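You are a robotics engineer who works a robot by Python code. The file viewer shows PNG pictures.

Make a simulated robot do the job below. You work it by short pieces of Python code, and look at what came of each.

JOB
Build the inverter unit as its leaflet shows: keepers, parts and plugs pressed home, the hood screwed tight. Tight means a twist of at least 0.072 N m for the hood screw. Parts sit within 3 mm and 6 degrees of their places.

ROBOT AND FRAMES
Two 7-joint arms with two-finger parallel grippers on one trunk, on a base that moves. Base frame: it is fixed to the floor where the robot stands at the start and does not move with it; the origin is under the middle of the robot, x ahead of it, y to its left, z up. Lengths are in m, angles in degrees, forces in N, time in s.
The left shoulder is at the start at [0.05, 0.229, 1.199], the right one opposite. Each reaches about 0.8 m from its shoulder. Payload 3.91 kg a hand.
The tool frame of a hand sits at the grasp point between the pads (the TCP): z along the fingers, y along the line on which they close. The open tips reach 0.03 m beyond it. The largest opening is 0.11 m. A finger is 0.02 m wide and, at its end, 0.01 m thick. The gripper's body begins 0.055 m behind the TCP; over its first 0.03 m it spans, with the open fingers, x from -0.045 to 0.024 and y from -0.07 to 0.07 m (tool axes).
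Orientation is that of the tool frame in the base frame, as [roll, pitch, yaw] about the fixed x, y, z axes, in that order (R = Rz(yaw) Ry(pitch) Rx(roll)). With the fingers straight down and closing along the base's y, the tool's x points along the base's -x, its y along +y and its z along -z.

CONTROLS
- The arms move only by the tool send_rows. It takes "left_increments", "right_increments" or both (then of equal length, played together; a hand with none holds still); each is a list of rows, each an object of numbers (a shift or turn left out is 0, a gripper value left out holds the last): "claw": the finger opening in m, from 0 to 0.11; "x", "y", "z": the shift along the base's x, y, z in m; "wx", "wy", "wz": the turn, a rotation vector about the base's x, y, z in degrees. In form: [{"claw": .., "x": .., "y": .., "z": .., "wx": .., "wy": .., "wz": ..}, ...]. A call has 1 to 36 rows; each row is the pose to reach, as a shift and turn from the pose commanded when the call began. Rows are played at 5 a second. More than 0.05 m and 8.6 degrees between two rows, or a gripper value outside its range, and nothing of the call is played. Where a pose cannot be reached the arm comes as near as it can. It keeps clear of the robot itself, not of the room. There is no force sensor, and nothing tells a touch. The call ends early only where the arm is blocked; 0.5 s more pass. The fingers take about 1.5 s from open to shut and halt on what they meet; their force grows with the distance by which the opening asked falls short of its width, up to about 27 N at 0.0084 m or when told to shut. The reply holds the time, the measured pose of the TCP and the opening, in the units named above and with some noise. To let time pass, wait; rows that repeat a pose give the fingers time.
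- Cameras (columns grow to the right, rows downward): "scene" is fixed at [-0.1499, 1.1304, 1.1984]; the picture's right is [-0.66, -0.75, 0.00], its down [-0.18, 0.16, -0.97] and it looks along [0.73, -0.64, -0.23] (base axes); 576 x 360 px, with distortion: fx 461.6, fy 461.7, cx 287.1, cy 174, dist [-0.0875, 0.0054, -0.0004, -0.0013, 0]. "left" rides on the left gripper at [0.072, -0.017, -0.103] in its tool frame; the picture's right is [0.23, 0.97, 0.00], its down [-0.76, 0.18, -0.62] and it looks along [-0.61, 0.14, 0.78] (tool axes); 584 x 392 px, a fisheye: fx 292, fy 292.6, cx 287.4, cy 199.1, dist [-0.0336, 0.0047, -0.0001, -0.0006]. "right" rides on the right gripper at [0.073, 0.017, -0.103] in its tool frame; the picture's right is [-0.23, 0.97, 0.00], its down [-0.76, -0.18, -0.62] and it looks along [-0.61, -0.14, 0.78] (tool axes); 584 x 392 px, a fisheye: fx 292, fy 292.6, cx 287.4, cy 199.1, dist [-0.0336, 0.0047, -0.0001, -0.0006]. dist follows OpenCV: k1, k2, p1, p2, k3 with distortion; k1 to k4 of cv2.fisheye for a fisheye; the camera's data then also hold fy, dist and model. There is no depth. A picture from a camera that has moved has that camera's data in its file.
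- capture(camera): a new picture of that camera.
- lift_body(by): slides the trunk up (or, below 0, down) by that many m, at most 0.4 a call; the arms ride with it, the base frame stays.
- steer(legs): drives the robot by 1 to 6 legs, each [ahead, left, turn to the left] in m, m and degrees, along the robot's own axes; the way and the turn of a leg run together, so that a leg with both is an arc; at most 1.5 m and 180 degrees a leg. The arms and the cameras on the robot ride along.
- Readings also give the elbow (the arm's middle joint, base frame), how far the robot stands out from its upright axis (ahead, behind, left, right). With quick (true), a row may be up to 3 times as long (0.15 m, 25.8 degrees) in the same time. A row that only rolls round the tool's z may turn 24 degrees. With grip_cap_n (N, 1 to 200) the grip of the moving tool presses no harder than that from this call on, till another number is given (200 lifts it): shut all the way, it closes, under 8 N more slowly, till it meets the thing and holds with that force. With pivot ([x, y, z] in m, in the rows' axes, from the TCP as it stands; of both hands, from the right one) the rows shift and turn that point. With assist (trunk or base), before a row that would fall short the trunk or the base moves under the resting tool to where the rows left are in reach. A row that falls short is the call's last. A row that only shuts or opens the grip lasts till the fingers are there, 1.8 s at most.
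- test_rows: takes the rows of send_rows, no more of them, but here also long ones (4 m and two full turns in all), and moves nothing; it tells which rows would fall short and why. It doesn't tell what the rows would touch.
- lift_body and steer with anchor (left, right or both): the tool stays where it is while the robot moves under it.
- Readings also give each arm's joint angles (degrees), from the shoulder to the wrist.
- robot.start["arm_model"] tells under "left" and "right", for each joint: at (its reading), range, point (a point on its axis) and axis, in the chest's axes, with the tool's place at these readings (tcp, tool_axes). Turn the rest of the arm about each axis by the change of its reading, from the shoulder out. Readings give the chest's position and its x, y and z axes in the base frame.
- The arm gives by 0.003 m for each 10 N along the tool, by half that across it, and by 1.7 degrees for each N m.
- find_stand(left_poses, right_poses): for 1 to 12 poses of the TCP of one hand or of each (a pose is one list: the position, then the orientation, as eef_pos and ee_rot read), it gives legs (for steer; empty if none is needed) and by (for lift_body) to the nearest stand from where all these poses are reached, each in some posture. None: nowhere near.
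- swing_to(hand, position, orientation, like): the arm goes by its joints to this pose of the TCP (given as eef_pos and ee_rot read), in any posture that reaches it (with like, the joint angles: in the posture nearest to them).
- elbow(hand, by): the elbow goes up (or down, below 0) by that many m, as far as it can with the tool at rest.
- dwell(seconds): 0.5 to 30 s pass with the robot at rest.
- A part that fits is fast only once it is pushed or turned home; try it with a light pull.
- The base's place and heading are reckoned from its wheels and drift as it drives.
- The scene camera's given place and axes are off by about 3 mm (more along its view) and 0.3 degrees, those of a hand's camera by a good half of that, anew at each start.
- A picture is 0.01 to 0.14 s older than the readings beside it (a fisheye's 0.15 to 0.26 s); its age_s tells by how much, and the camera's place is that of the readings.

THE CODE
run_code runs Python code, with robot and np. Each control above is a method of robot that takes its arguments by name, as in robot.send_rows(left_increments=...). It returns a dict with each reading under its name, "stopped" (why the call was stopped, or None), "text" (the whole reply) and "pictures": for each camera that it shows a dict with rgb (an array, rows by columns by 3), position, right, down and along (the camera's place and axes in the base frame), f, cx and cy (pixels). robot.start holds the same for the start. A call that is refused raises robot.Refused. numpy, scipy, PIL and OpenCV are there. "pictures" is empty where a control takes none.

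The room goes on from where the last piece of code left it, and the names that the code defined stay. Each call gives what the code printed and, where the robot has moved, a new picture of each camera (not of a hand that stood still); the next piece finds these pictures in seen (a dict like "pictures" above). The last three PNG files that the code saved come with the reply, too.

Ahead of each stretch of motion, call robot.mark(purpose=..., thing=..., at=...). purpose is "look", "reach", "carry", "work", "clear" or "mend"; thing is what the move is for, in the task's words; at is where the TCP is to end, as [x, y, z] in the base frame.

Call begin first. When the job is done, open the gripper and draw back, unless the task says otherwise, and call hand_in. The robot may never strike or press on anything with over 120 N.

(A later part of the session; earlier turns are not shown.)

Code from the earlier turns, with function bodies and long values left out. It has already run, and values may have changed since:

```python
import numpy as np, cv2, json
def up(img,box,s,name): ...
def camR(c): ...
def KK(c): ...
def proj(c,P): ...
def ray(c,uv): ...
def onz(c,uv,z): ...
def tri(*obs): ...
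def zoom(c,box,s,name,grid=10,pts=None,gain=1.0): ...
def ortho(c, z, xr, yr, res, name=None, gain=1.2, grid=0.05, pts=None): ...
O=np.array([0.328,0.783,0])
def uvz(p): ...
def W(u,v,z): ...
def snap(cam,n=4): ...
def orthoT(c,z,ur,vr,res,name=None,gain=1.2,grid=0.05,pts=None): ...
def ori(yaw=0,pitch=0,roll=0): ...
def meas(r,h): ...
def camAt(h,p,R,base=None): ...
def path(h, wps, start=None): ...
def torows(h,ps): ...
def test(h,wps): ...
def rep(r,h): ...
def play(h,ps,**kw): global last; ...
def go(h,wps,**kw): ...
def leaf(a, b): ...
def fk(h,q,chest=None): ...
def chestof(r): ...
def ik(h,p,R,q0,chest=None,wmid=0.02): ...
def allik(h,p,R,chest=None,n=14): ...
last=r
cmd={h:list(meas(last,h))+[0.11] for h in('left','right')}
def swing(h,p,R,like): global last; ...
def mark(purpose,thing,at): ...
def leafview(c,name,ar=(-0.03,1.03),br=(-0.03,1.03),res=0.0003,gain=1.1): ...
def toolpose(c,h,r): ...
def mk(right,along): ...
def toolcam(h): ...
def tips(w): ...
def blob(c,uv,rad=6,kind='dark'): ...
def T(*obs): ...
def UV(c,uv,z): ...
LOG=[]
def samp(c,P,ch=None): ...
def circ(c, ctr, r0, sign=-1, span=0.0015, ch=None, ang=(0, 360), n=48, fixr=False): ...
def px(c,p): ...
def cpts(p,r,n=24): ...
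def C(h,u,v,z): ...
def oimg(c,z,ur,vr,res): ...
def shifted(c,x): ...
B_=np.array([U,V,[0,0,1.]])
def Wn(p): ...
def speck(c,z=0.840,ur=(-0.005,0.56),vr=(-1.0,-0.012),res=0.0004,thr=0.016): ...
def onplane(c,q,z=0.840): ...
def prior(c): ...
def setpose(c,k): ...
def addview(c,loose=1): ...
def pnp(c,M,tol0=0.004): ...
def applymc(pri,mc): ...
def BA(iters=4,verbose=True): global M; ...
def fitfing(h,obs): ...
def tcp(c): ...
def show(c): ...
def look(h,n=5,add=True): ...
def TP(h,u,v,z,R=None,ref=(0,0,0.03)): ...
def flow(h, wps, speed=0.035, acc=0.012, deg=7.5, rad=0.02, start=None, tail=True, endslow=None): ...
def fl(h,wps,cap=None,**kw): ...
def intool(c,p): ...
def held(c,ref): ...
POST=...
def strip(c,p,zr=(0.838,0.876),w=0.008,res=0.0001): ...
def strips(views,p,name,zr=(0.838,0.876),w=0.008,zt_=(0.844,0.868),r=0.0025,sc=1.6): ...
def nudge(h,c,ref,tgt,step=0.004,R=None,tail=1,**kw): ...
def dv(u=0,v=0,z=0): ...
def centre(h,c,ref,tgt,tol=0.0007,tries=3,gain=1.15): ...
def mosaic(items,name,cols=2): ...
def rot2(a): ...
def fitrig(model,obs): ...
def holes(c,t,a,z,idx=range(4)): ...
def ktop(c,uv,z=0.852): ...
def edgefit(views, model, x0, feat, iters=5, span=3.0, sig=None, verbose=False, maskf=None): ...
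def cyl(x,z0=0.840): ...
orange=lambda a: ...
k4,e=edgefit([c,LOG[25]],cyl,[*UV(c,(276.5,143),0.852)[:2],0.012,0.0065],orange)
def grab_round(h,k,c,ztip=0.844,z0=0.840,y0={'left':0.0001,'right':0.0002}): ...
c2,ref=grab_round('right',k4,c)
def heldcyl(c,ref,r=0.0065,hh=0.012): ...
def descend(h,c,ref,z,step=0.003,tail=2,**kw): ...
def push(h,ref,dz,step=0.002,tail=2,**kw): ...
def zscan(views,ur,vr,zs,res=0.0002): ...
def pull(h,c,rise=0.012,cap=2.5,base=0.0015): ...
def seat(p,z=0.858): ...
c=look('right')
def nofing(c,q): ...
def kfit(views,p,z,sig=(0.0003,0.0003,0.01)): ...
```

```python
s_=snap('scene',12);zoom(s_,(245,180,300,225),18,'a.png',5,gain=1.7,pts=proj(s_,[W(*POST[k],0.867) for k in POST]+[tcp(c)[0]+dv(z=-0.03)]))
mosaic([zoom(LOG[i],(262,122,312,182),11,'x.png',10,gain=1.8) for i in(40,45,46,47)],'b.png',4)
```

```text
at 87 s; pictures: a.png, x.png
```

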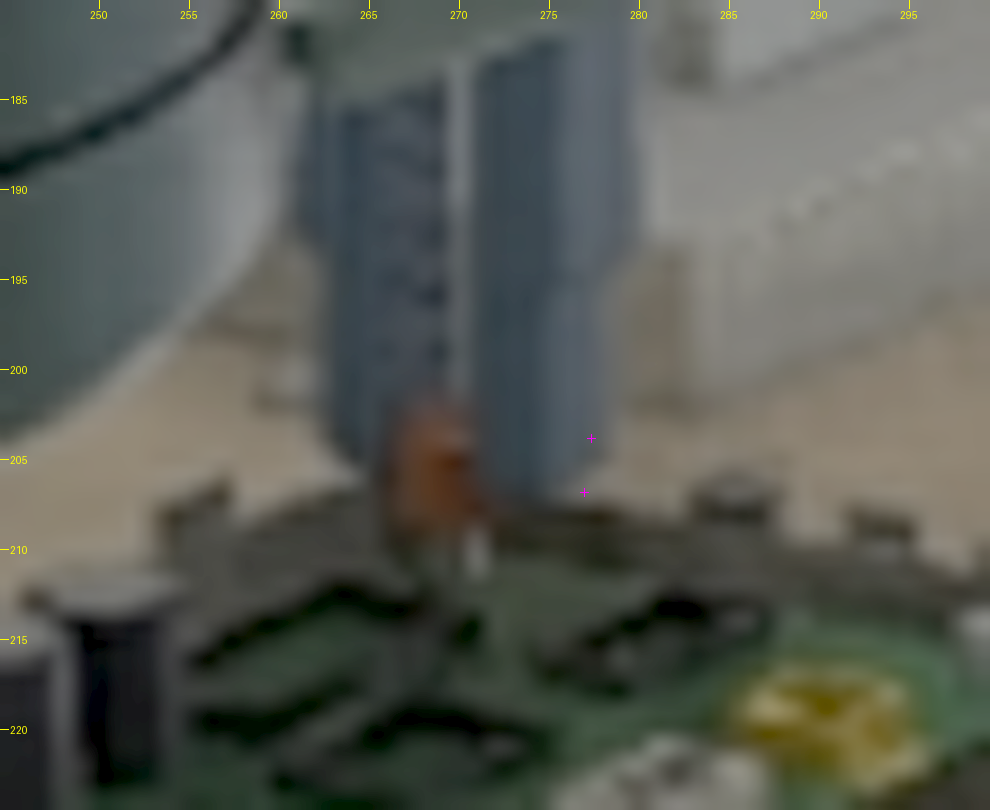

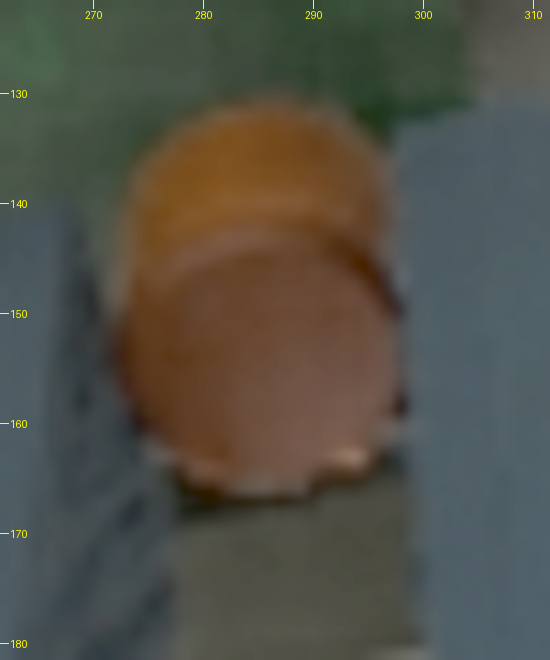

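```python
def hfit(c,ref0,y,sig=(0.005,0.005),r=0.0068,hh=0.0125):
    P,R=tcp(c)
    def model(x):
        b=uvz(P)*0+B_@(P+R.apply([x[0],y,x[1]])-O);return cyl([b[0],b[1],hh,r],b[2])
    x,e=edgefit([c],model,[ref0[0],ref0[2]],orange,sig=sig,maskf=nofing,span=3);return (x*1000).round(2),e
print(ref)
for y in(0.0002,-0.0001):
    for i in(39,40,42,45): print(y,i,hfit(LOG[i],ref,y))
    for i in(46,47): print(y,i,hfit(LOG[i],ref+[0.0035,0,0],y),hfit(LOG[i],ref+[0,0,0.006],y))
```

```text
[-0.0005148   0.0002      0.03311611]
0.0002 39 (array([-1.22, 34.89]), 0.24)
0.0002 40 (array([-0.61, 32.49]), 0.22)
0.0002 42 (array([-1.03, 33.09]), 0.37)
0.0002 45 (array([-0.85, 34.52]), 0.14)
0.0002 46 (array([ 2.89, 34.15]), 0.24) (array([ 2.88, 34.17]), 0.27)
0.0002 47 (array([ 2.79, 34.52]), 0.33) (array([ 2.76, 34.57]), 0.34)
-0.0001 39 (array([-2.13, 36.35]), 0.22)
-0.0001 40 (array([-1.45, 34.22]), 0.23)
-0.0001 42 (array([-1.81, 34.84]), 0.44)
-0.0001 45 (array([ 1.49, 30.84]), 0.2)
-0.0001 46 (array([ 2.27, 35.47]), 0.34) (array([ 2.1 , 35.73]), 0.3)
-0.0001 47 (array([ 1.85, 36.45]), 0.34) (array([ 1.76, 36.66]), 0.35)
at 87 s; pictures: none, as the robot has not moved
```

```python
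ref=np.array([0.0032,0.0002,0.0331]);print(held(c,ref))
p=cmd['right'][0]+dv(0.0003,-0.0015,0.004);mark('mend','keeper',p-dv(z=0.016))
go('right',[(p,None,None),(p+dv(0,-0.0014,-0.005),None,None),(None,None,None),(None,None,None)])
c=look('right');print(held(c,ref))
zoom(c,(240,100,340,190),10,'a.png',10,gain=1.7,pts=proj(c,[W(*POST['BR'],z) for z in(0.858,0.867)]+heldcyl(c,ref)))
```

```text
[ 0.2171 -0.3969  0.8713]
right t 87.6 uvz [ 0.2173 -0.4041  0.903 ] err mm [-0.3 -0.6 -0.4] rot err [ 0.1 -0.3 -0.1] grip 0.0127 stop None q [95.1, 9.2, -101.3, 90.2, -85.2, 79.6, -9.8]
  view 48 right (41, 0.14, array([0.23, 0.22, 0.17]))   tip [ 0.2178 -0.403   0.8739] tip-cmd mm [0.2 0.6 0.5] deg [-0.1  -0.18 -0.16]
[ 0.218  -0.3998  0.8708]
at 88 s; pictures: scene, a.png
```

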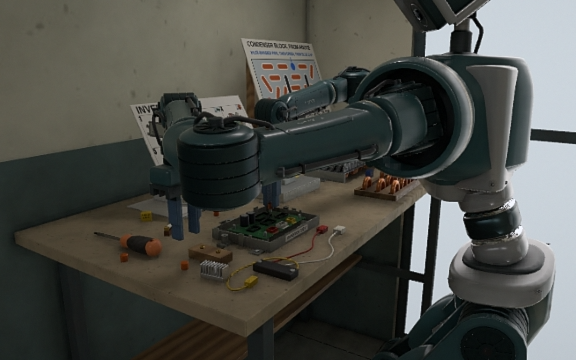

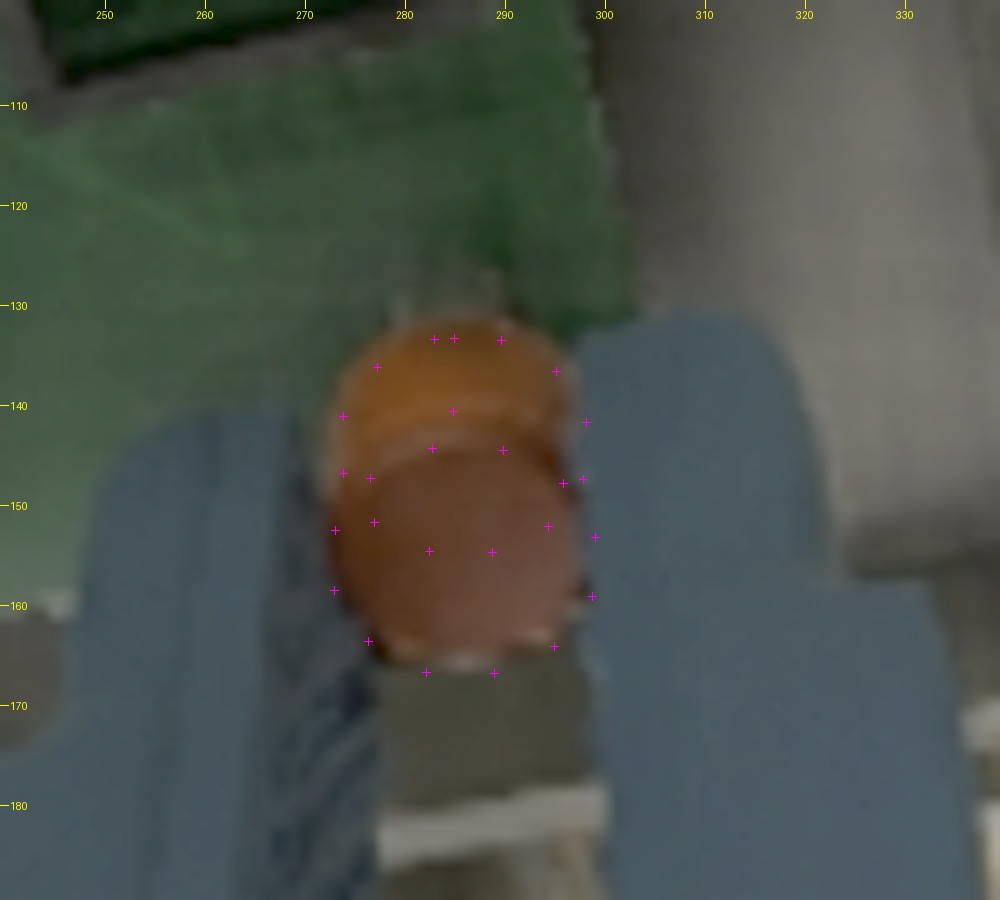

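```python
ref=np.array([0.0037,0.0002,0.0333])
cmd_=cmd['right'][0]+dv(-0.0002,-0.0002,0);mark('work','keeper',cmd_-dv(z=0.013))
go('right',[(cmd_+dv(z=-0.013),None,None,0.003),(None,None,None)])
c=look('right');print(held(c,ref))
if c['off'][2]<0.007: c=push('right',ref,0.0075)
mosaic([zoom(LOG[i],(240,100,330,190),8,'b.png',10,gain=1.8,pts=proj(LOG[i],seat(POST['BR']))) for i in(-2,-1)],'a.png',2)
```

```text
right t 88.9 uvz [ 0.2183 -0.4007  0.8952] err mm [0.9 3.  4.8] rot err [ 0.3 -0.1 -0.1] grip 0.0127 stop None q [94.1, 9.1, -101.7, 89.9, -86.0, 78.6, -9.9]
  view 49 right (36, 0.12, array([0.22, 0.2 , 0.14]))   tip [ 0.2174 -0.4018  0.8663] tip-cmd mm [0.  1.9 6. ] deg [ 0.25 -0.27 -0.1 ]
[ 0.2177 -0.3981  0.8631]
right t 90.2 uvz [ 0.2181 -0.4016  0.8923] err mm [0.7 2.1 9.4] rot err [ 0.4 -0.2 -0.1] grip 0.0128 stop None q [93.8, 8.9, -101.9, 89.8, -86.3, 78.4, -9.9]
  view 50 right (34, 0.1, array([0.22, 0.21, 0.15]))   tip [ 0.2173 -0.4012  0.8631] tip-cmd mm [-0.1  2.5 10.3] deg [ 0.27 -0.31 -0.14]
   held [ 0.2175 -0.3975  0.8598]
at 90 s; pictures: scene, right, b.png, a.png
```

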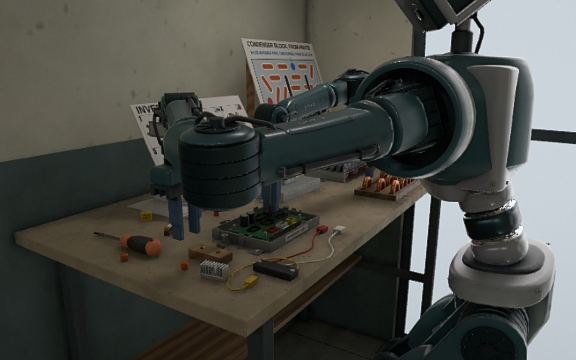

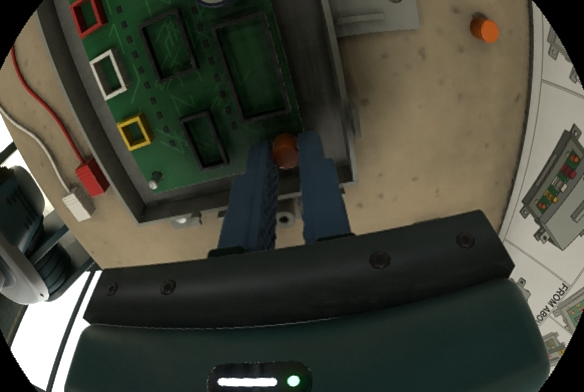

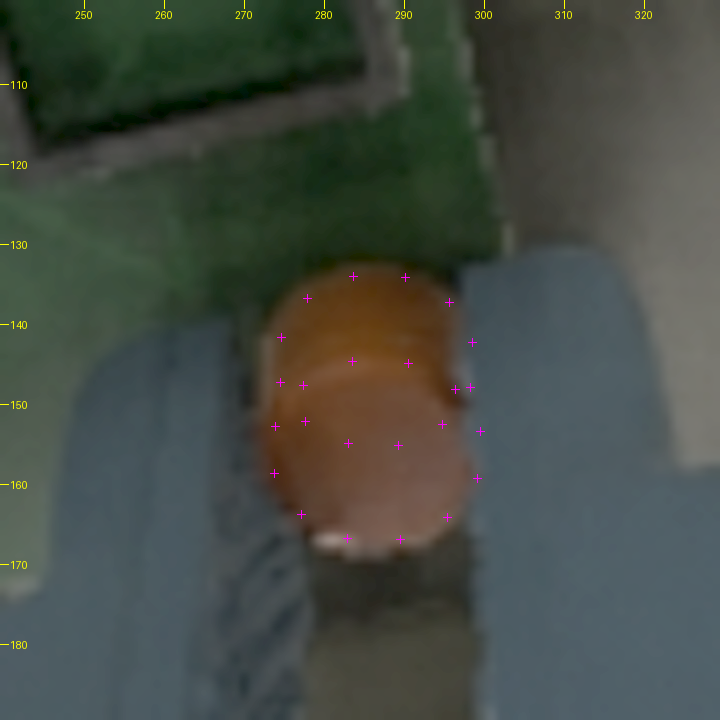

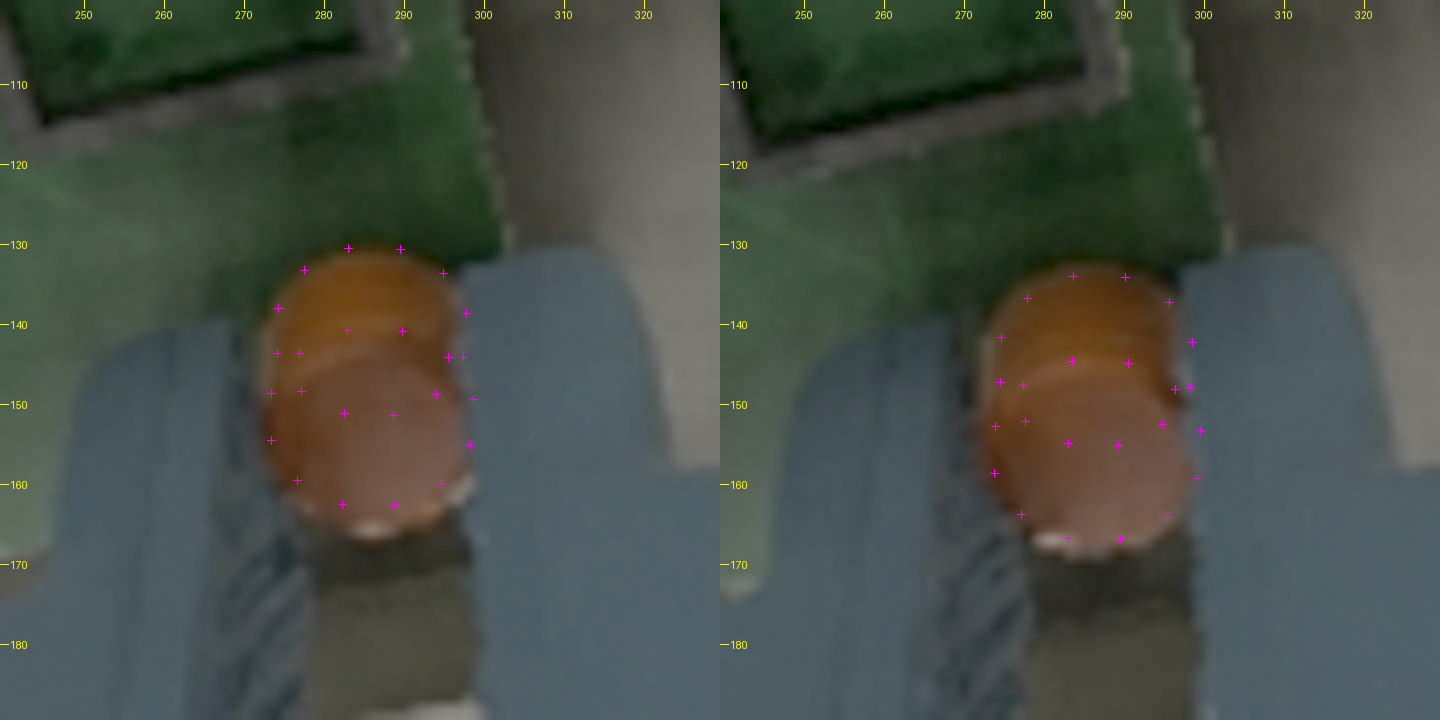

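```python
for i in(43,44,45,49,50): print(i,kfit([LOG[i]],POST['BR'],0.859,sig=(0.0003,0.00003,0.01)))
def pull(h,c,rise=0.005,cap=2.5,base=0.0012):
    w=last[h+'_grip_width'];un=max(0,c['off'][2]-base)
    go(h,[(cmd[h][0]+dv(z=un),None,None,0.005)])
    g=max(0,w-0.004);go(h,[(None,None,g),(cmd[h][0]+dv(z=rise),None,None,0.0025),(None,None,None),(None,None,None)],grip_cap_n=cap)
    return look(h)
mark('work','keeper',cmd['right'][0]+dv(z=0.016))
c=pull('right',c,0.007)
print(kfit([c],POST['BR'],0.859,sig=(0.0003,0.00003,0.01)))
zoom(c,(240,100,340,190),10,'a.png',10,gain=1.7,pts=proj(c,seat(POST['BR'])))
```

```text
43 (array([ 0.21755381, -0.39949782,  0.85894038]), 0.39)
44 (array([ 0.21761694, -0.39949792,  0.8599435 ]), 0.29)
45 (array([ 0.21752409, -0.39949901,  0.85995565]), 0.16)
49 (array([ 0.21751102, -0.39949665,  0.85833367]), 0.32)
50 (array([ 0.21750985, -0.39949892,  0.85773817]), 0.24)
right t 90.8 uvz [ 0.2183 -0.4017  0.8923] err mm [0.9 2.  0.4] rot err [ 0.3  0.1 -0.1] grip 0.0127 stop None q [93.9, 9.1, -101.8, 89.9, -86.0, 78.5, -10.0]
right t 92.2 uvz [ 0.2182 -0.405   0.8974] err mm [ 0.8 -1.3 -1.5] rot err [ 0.2 -0.  -0.1] grip 0.0137 stop None q [94.4, 9.4, -101.4, 90.1, -85.6, 79.1, -10.1]
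  view 51 right (39, 0.13, array([0.21, 0.22, 0.17]))   tip [ 0.2178 -0.4036  0.8684] tip-cmd mm [ 0.4  0.1 -0.5] deg [ 0.18 -0.03 -0.05]
(array([ 0.21770107, -0.3994932 ,  0.86144775]), 0.33)
at 92 s; pictures: scene, right, a.png
```

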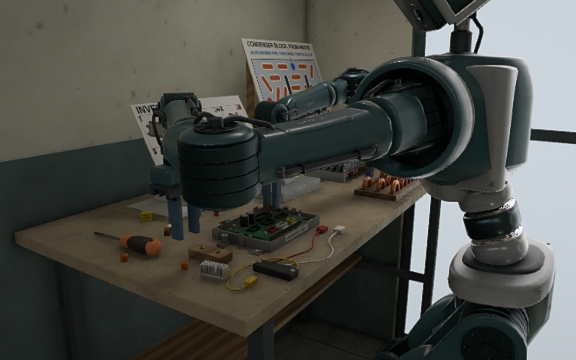

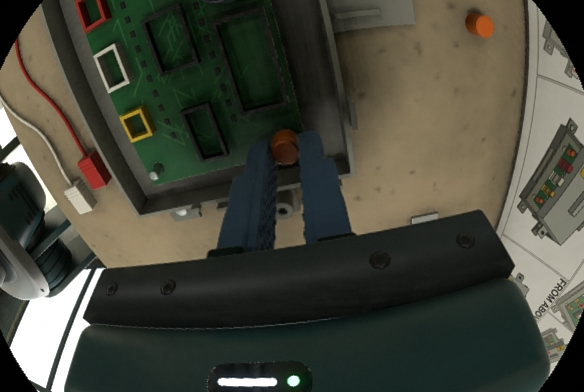

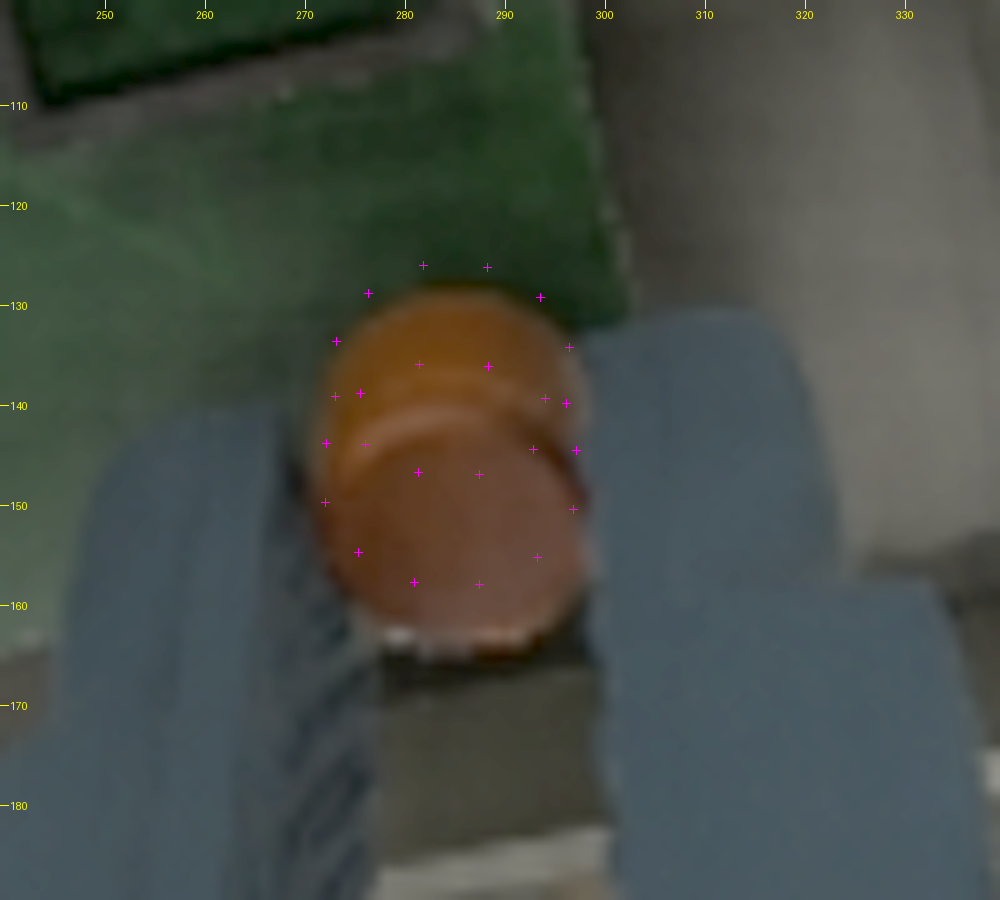

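```python
BA(2,False)
def zscan(views,ur,vr,zs,res=0.0002,hp=10,lp=0.8):
    out=[]
    for z in zs:
        A=[oimg(c,z,ur,vr,res).astype(np.float32) for c in views];A=[np.log(a[...,1]+8) for a in A];A=[cv2.GaussianBlur(a,(0,0),lp)-cv2.GaussianBlur(a,(0,0),hp) for a in A];A=[(a-a.mean())/a.std() for a in A]
        out.append(np.mean([(a*b).mean() for i,a in enumerate(A) for b in A[:i]]))
    return float(zs[int(np.argmax(out))].round(4)),round(float(max(out)),2)
Z=np.arange(0.852,0.866,0.0001)
print('resistors R',zscan([LOG[37],LOG[48]],(0.152,0.163),(-0.385,-0.34),Z),'L',zscan([LOG[37],LOG[48]],(0.152,0.163),(-0.34,-0.30),Z))
print('traces',zscan([LOG[37],LOG[48]],(0.146,0.166),(-0.40,-0.385),Z),zscan([LOG[37],LOG[48]],(0.170,0.183),(-0.342,-0.322),Z))
Z=np.arange(0.838,0.848,0.0001)
print('on table resistors',zscan([LOG[31],LOG[13]],(0.079,0.089),(-0.648,-0.60),Z),zscan([LOG[31],LOG[4]],(0.079,0.089),(-0.648,-0.60),Z),'traces',zscan([LOG[31],LOG[4]],(0.098,0.110),(-0.604,-0.586),Z))
print('floor',zscan([LOG[7],LOG[22]],(0.15,0.2),(-0.38,-0.30),Z,res=0.0005,hp=14,lp=3),zscan([LOG[13],LOG[27]],(0.16,0.23),(-0.36,-0.29),Z,res=0.0005,hp=14,lp=3))
strips([LOG[i] for i in(22,27,18,10)],POST['BR'],'a.png',r=0.007,w=0.010,zt_=(0.844,0.856,0.867))
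strips([LOG[i] for i in(37,40,48,51)],POST['FR'],'b.png',r=0.003,w=0.010,zt_=(0.858,0.867),zr=(0.848,0.876))
```

```text
resistors R (0.8587, 0.87) L (0.8586, 0.87)
traces (0.8588, 0.78) (0.8586, 0.55)
on table resistors (0.8421, 0.82) (0.8425, 0.83) traces (0.8426, 0.79)
floor (0.8439, 0.68) (0.8439, 0.76)
at 92 s; pictures: a.png, b.png
```

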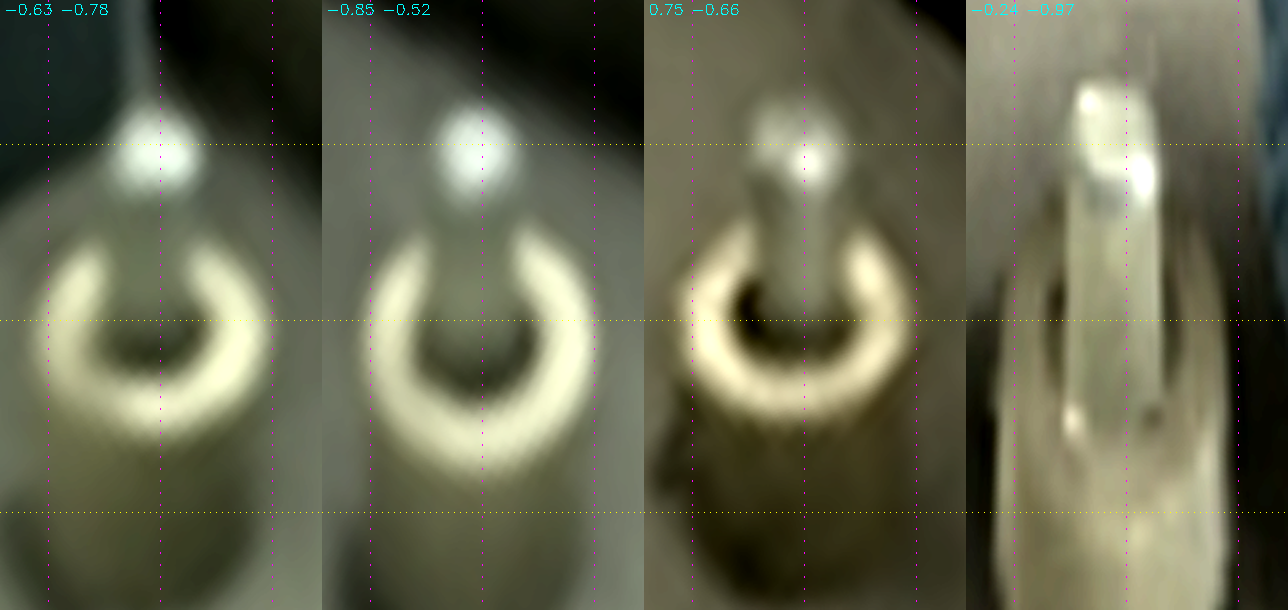

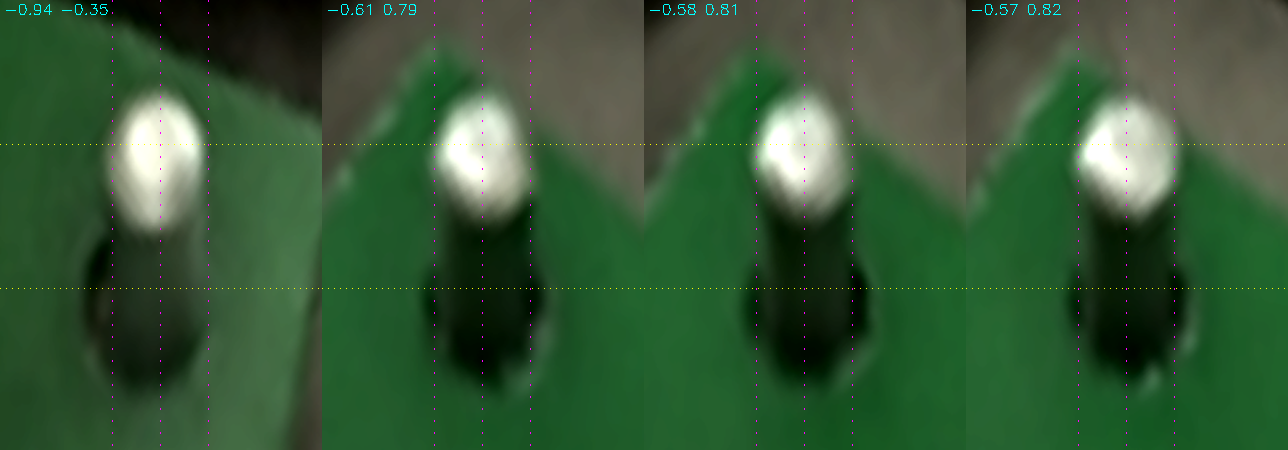

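```python
mark('mend','keeper',cmd['right'][0]+dv(0,0.004,-0.005))
go('right',[(None,None,0.021),(cmd['right'][0]+dv(0,0.0038,-0.003),None,None),(None,None,None),(None,None,None)],grip_cap_n=200)
c=look('right')
def kfit(views,p,z,sig=(0.0003,0.00003,0.01),r=0.0068,hh=0.0122):
    x,e=edgefit(views,lambda x:cyl([x[0],x[1],hh,r],x[2]),[p[0],p[1],z],orange,sig=sig,maskf=nofing);return x.round(4),e
print(kfit([c],POST['BR'],0.859),kfit([c],POST['BR'],0.859,sig=(0.001,0.001,0.01)),kfit([LOG[38]],k4,0.840))
zoom(c,(240,100,340,190),10,'a.png',10,gain=1.7,pts=proj(c,seat(POST['BR'],0.8586)))
```

```text
right t 93.4 uvz [ 0.2176 -0.4003  0.896 ] err mm [ 0.2 -0.4  0.1] rot err [ 0.2 -0.  -0.1] grip 0.0207 stop None q [94.2, 8.8, -101.5, 89.8, -85.8, 79.0, -9.9]
  view 52 right (49, 0.06, array([0.17, 0.15, 0.11]))   tip [ 0.2173 -0.4001  0.8667] tip-cmd mm [-0.1 -0.2  0.8] deg [ 0.18 -0.13  0.05]
(array([ 0.2169, -0.3995,  0.8559]), 0.47) (array([ 0.2172, -0.3976,  0.8597]), 0.27) (array([ 0.3521, -0.4584,  0.8378]), 0.24)
at 93 s; pictures: scene, right, a.png
```

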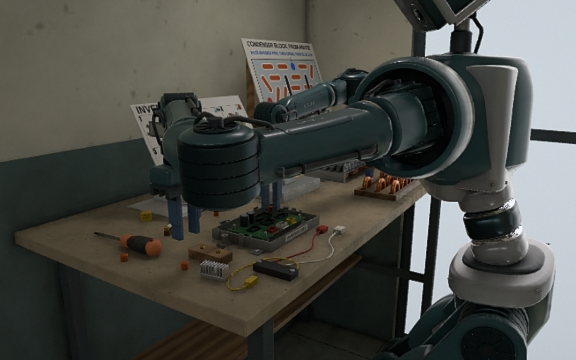

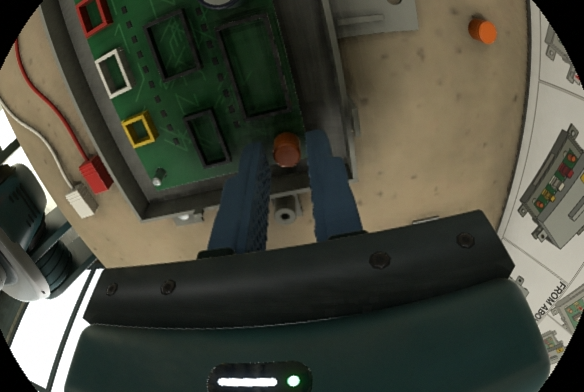

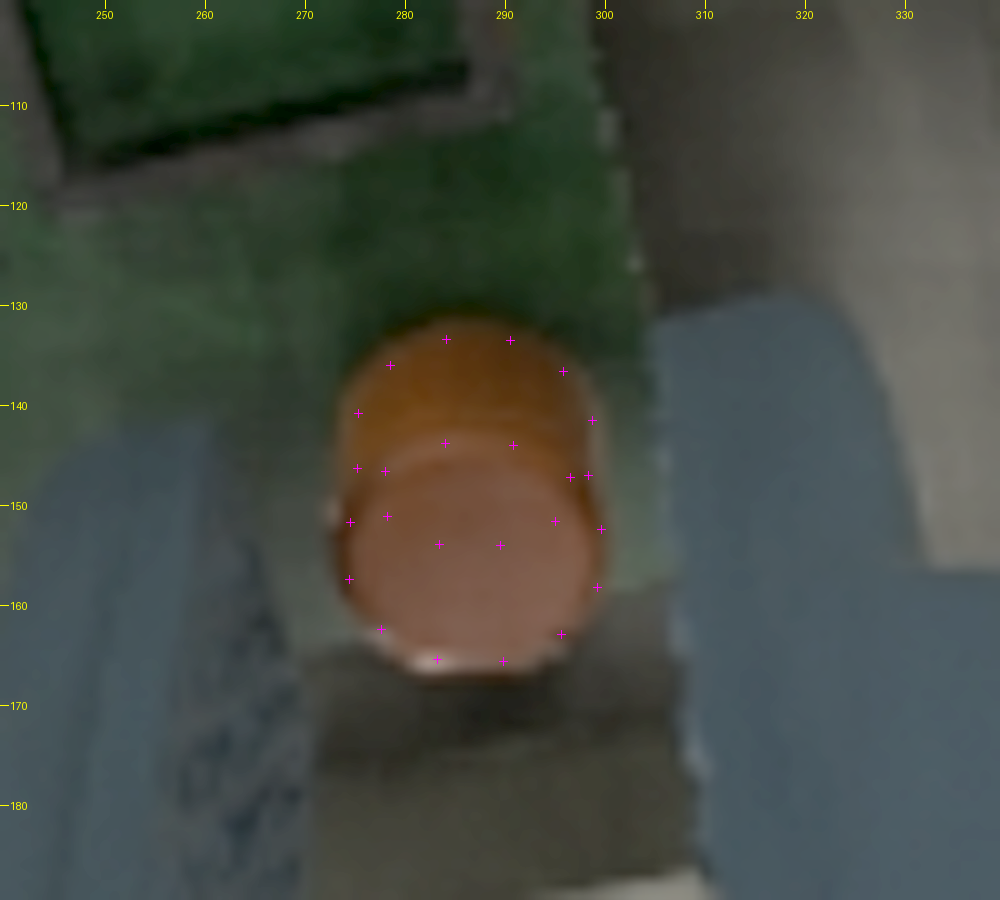

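```python
go('right',[(cmd['right'][0]+dv(0,0.0006,-0.0042),None,None),(None,None,None)])
go('right',[(None,None,0.009)],grip_cap_n=1);ca=look('right')
go('right',[(cmd['right'][0]+dv(z=0.006),None,None,0.003),(None,None,None),(None,None,None)]);c=look('right')
mosaic([zoom(k,(240,100,330,190),8,'b.png',10,gain=1.8,pts=proj(k,seat(POST['BR'],0.8586))) for k in(ca,c)],'a.png',2)
```

```text
right t 93.9 uvz [ 0.218  -0.399   0.8915] err mm [ 0.6  0.3 -0.2] rot err [ 0.2 -0.  -0.1] grip 0.0207 stop None q [93.7, 8.6, -101.8, 89.4, -86.1, 78.7, -10.0]
right t 95.3 uvz [ 0.2179 -0.399   0.8916] err mm [ 0.5  0.3 -0.1] rot err [ 0.2 -0.  -0.1] grip 0.0139 stop None q [93.8, 8.6, -101.8, 89.4, -86.1, 78.7, -10.0]
  view 53 right (44, 0.06, array([0.18, 0.15, 0.1 ]))   tip [ 0.2181 -0.3993  0.8625] tip-cmd mm [ 0.7 -0.   0.7] deg [ 0.19 -0.11  0.04]
right t 96.2 uvz [ 0.218  -0.3999  0.8964] err mm [ 0.6 -0.6 -1.3] rot err [ 0.2 -0.  -0.1] grip 0.0139 stop None q [94.2, 8.6, -101.4, 89.6, -85.7, 79.1, -9.9]
  view 54 right (49, 0.07, array([0.17, 0.15, 0.1 ]))   tip [ 0.2173 -0.3991  0.8672] tip-cmd mm [-0.1  0.2 -0.6] deg [ 0.2  -0.1   0.04]
at 96 s; pictures: scene, right, b.png, a.png
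```

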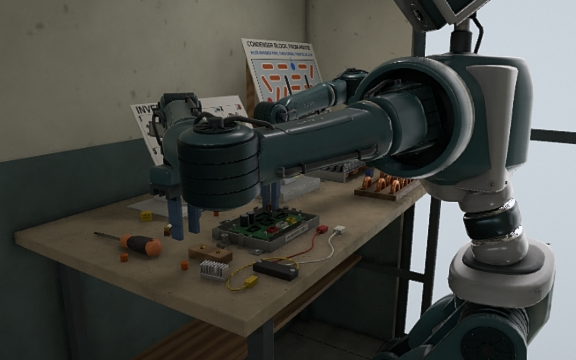

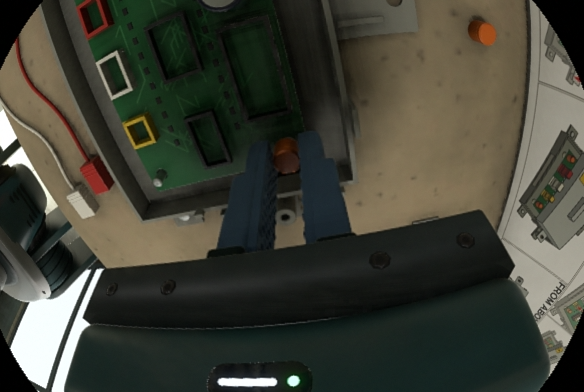

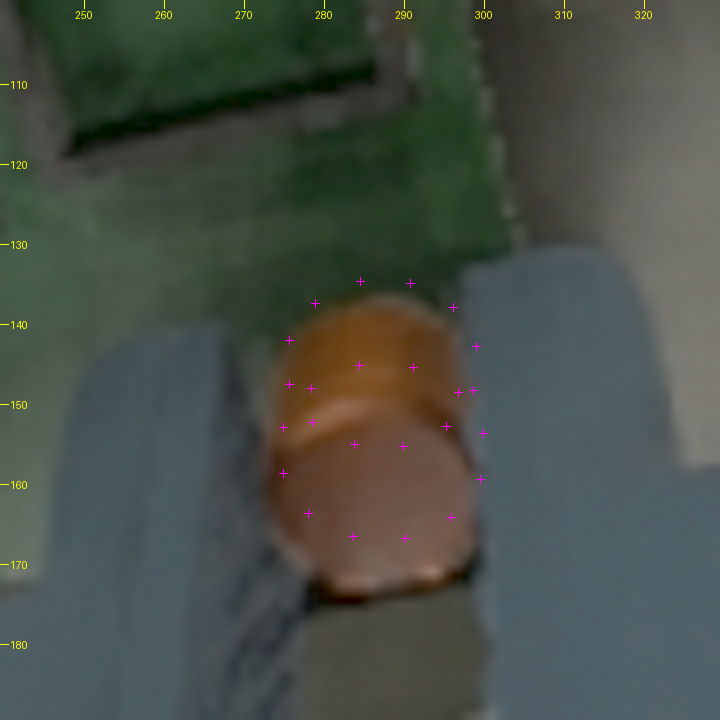

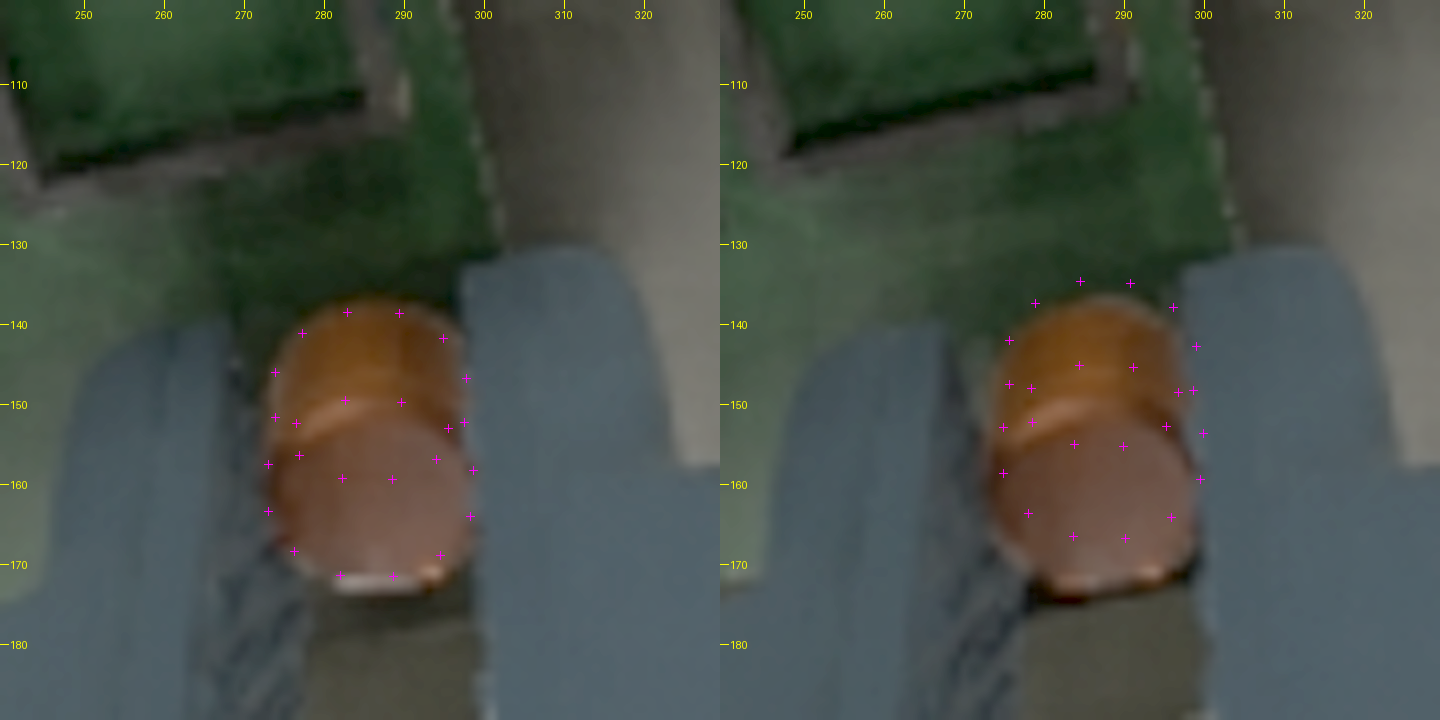

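```python
ref=intool(ca,(*POST['BR'],0.8586));ref[1]=0.0002;print(ref)
go('right',[(None,None,0.0)],grip_cap_n=200)
p0=cmd['right'][0];mark('mend','keeper',p0-dv(z=0.006))
go('right',[(p0+dv(z=0.018),None,None,0.006),(p0+dv(z=0.006),None,None,0.005),(None,None,None),(None,None,None)])
c=look('right');print(held(c,ref))
zoom(c,(240,100,330,190),8,'a.png',10,gain=1.8,pts=proj(c,heldcyl(c,ref)))
```

```text
[-0.00016566  0.0002      0.03386022]
right t 96.8 uvz [ 0.218  -0.3999  0.8965] err mm [ 0.6 -0.6 -1.2] rot err [ 0.2 -0.  -0.1] grip 0.013 stop None q [94.2, 8.6, -101.4, 89.6, -85.7, 79.1, -9.9]
right t 98.5 uvz [ 0.218  -0.4006  0.9025] err mm [ 0.6 -1.3 -1.2] rot err [ 0.2  0.1 -0.1] grip 0.013 stop None q [94.7, 8.8, -100.8, 89.7, -85.3, 79.8, -10.1]
  view 55 right (51, 0.06, array([0.18, 0.15, 0.1 ]))   tip [ 0.2175 -0.3993  0.8741] tip-cmd mm [0.1 0.  0.4] deg [ 0.17 -0.04  0.03]
[ 0.2177 -0.3995  0.8703]
at 99 s; pictures: scene, right, a.png
```

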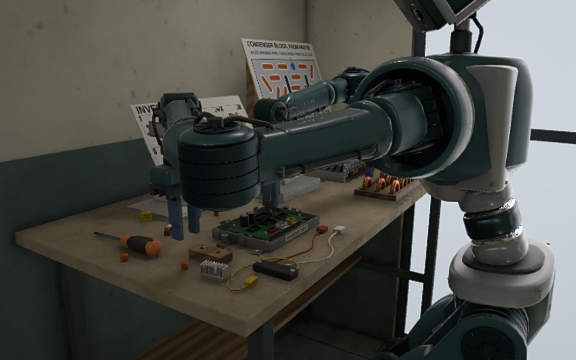

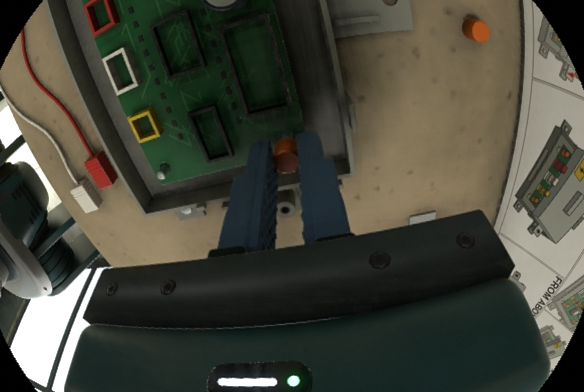

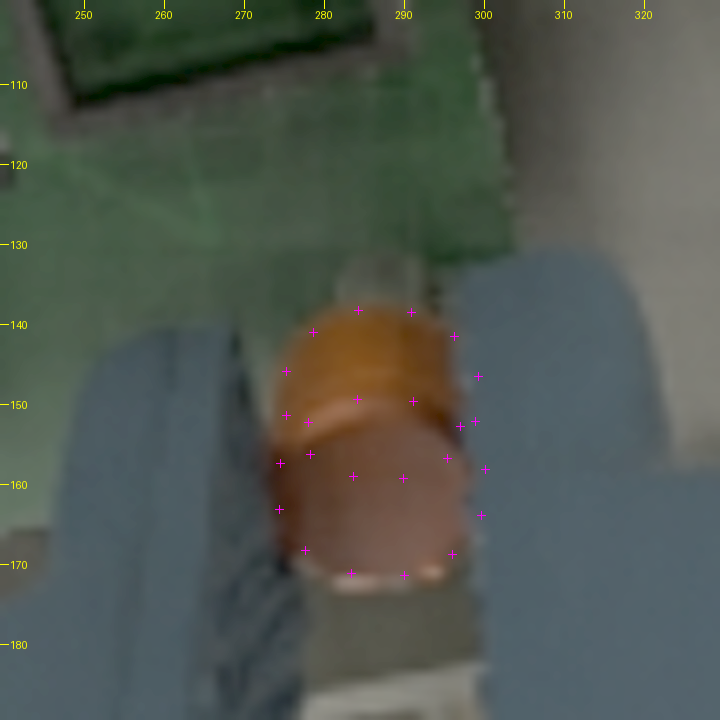

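```python
p0=cmd['right'][0];mark('work','keeper',p0-dv(z=0.012))
go('right',[(p0+dv(z=-0.020),None,None,0.003),(None,None,None),(None,None,None)])
c=look('right');print(held(c,ref))
zoom(c,(240,100,330,190),8,'a.png',10,gain=1.8,pts=proj(c,heldcyl(c,ref)))
```

```text
right t 100.4 uvz [ 0.2177 -0.3994  0.891 ] err mm [ 0.3 -0.1  7.3] rot err [ 0.3 -0.  -0.1] grip 0.013 stop None q [93.3, 8.5, -101.7, 89.1, -86.4, 78.7, -10.2]
  view 56 right (47, 0.08, array([0.17, 0.15, 0.11]))   tip [ 0.2178 -0.3994  0.8612] tip-cmd mm [ 0.4 -0.1  7.4] deg [ 0.3  -0.08  0.06]
[ 0.218  -0.3995  0.8573]
at 100 s; pictures: scene, right, a.png
```

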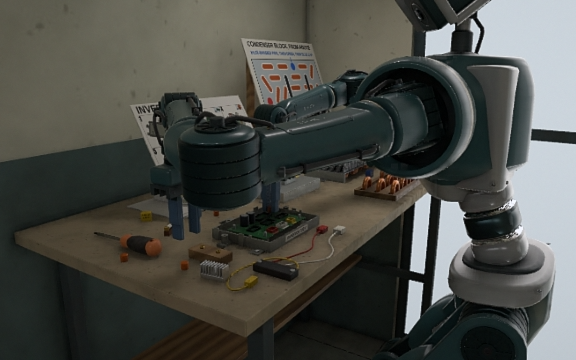

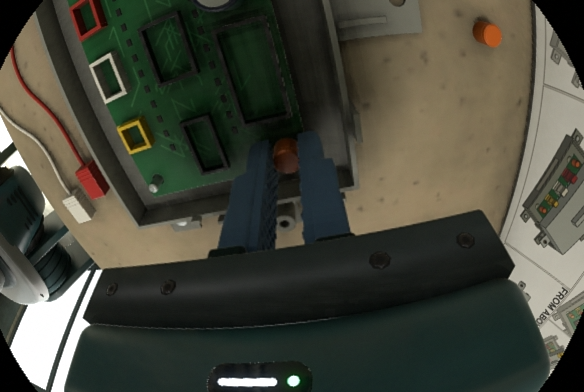

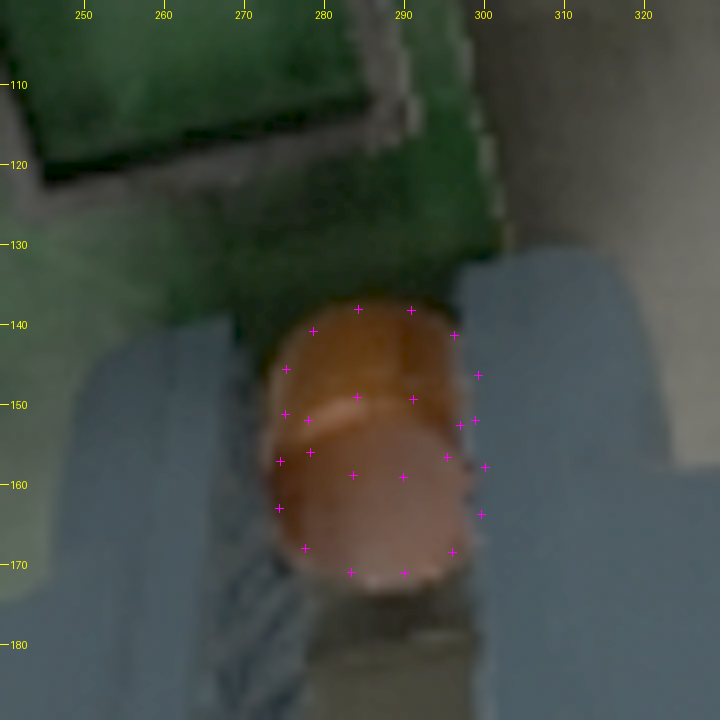

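```python
go('right',[(cmd['right'][0]+dv(z=0.0066),None,None,0.004),(None,None,None)])
ca=look('right')
go('right',[(None,None,0.009)],grip_cap_n=1);cb=look('right')
go('right',[(cmd['right'][0]+dv(z=0.006),None,None,0.002),(None,None,None),(None,None,None)]);c=look('right')
mosaic([zoom(k,(250,115,320,185),7,'b.png',10,gain=1.8,pts=proj(k,seat(POST['BR'],0.8586))) for k in(ca,cb,c)],'a.png',3)
```

```text
right t 101.1 uvz [ 0.2177 -0.3993  0.891 ] err mm [0.3 0.  0.7] rot err [0.1 0.1 0. ] grip 0.013 stop None q [93.4, 8.5, -101.6, 89.2, -86.3, 78.9, -10.1]
  view 57 right (47, 0.09, array([0.18, 0.16, 0.11]))   tip [ 0.2178 -0.3993  0.8612] tip-cmd mm [ 0.4 -0.   0.8] deg [ 0.3  -0.04  0.06]
right t 102.1 uvz [ 0.2178 -0.3991  0.8908] err mm [0.4 0.2 0.5] rot err [-0.   0.1  0.1] grip 0.0136 stop None q [93.4, 8.3, -101.7, 89.0, -86.3, 79.0, -10.1]
  view 58 right (48, 0.08, array([0.17, 0.15, 0.11]))   tip [ 0.2178 -0.3992  0.861 ] tip-cmd mm [0.4 0.1 0.7] deg [0.02 0.03 0.06]
right t 103.2 uvz [ 0.217  -0.3993  0.8958] err mm [-0.4  0.  -0.5] rot err [-0.  0. -0.] grip 0.0136 stop None q [94.0, 8.5, -101.2, 89.3, -85.8, 79.5, -10.1]
  view 59 right (48, 0.07, array([0.17, 0.15, 0.1 ]))   tip [ 0.218  -0.399   0.8673] tip-cmd mm [0.6 0.3 1. ] deg [ 0.03 -0.01  0.06]
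at 103 s; pictures: scene, right, b.png, a.png
```

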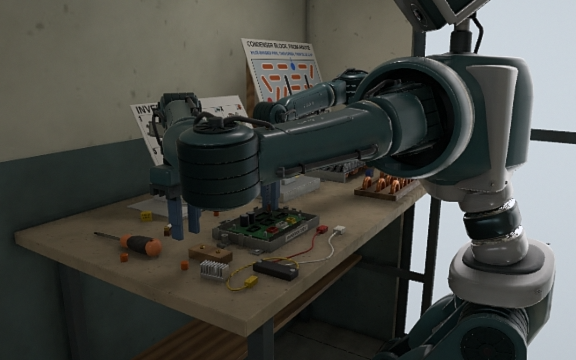

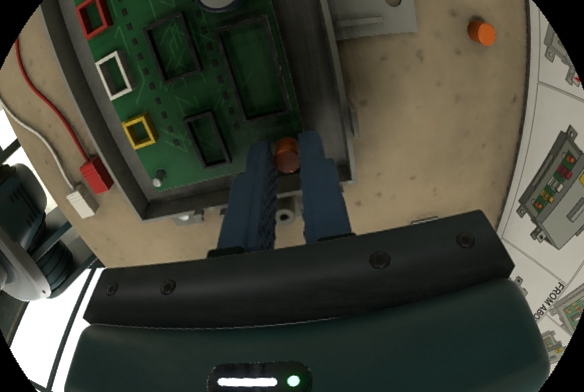

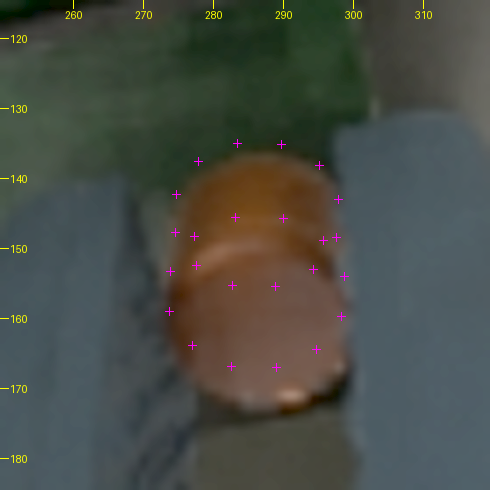

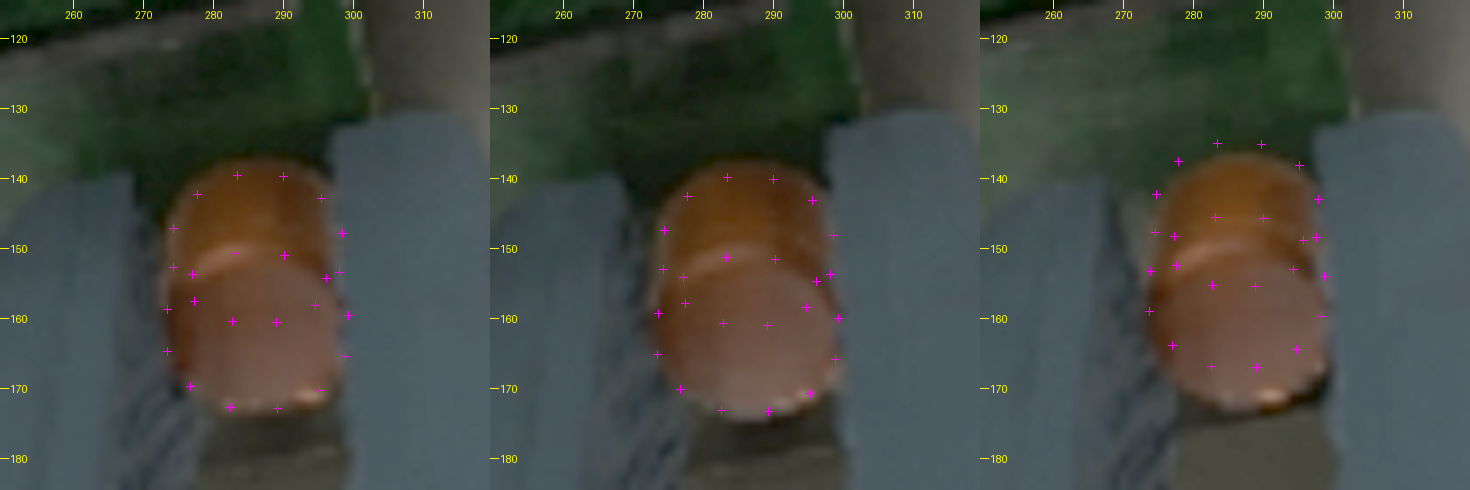

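```python
go('right',[(None,None,0.0)],grip_cap_n=200)
p0=cmd['right'][0]+dv(-0.0002,-0.0002,0);mark('mend','keeper',p0-dv(z=0.006))
go('right',[(p0+dv(z=0.018),None,None,0.006),(p0+dv(z=0.005),None,None,0.005),(p0+dv(z=-0.013),None,None,0.003),(None,None,None),(None,None,None)])
ca=look('right')
go('right',[(cmd['right'][0]+dv(z=max(0,ca['off'][2]-0.001)),None,None,0.004),(None,None,0.019)]);cb=look('right')
mosaic([zoom(k,(250,115,320,185),7,'b.png',10,gain=1.8,pts=proj(k,seat(POST['BR'],0.8586))) for k in(ca,cb,LOG[52])],'a.png',3)
for k in(cb,LOG[52]): print(kfit([k],POST['BR'],0.859,r=0.007,hh=0.0125))
```

```text
right t 103.8 uvz [ 0.2169 -0.3993  0.8958] err mm [-0.5  0.  -0.5] rot err [-0.  0. -0.] grip 0.013 stop None q [94.0, 8.4, -101.2, 89.3, -85.8, 79.5, -10.1]
right t 106.9 uvz [ 0.2185 -0.3999  0.8921] err mm [ 1.3 -0.4  8.8] rot err [ 0.1 -0.3 -0. ] grip 0.013 stop None q [93.3, 8.4, -101.4, 89.1, -86.5, 79.1, -10.0]
  view 60 right (47, 0.07, array([0.17, 0.15, 0.1 ]))   tip [ 0.2177 -0.3989  0.8625] tip-cmd mm [0.5 0.6 9.2] deg [ 0.05 -0.21  0.03]
right t 108.0 uvz [ 0.218  -0.3987  0.893 ] err mm [0.8 0.8 1.5] rot err [-0.  0. -0.] grip 0.0189 stop None q [93.4, 8.2, -101.3, 88.8, -86.2, 79.3, -10.2]
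  view 61 right (43, 0.07, array([0.18, 0.15, 0.11]))   tip [ 0.2188 -0.3984  0.8626] tip-cmd mm [1.6 1.1 1. ] deg [-0.05  0.06  0.  ]
(array([ 0.2173, -0.3995,  0.8588]), 0.28)
(array([ 0.2168, -0.3995,  0.856 ]), 0.27)
at 108 s; pictures: scene, right, b.png, a.png
```

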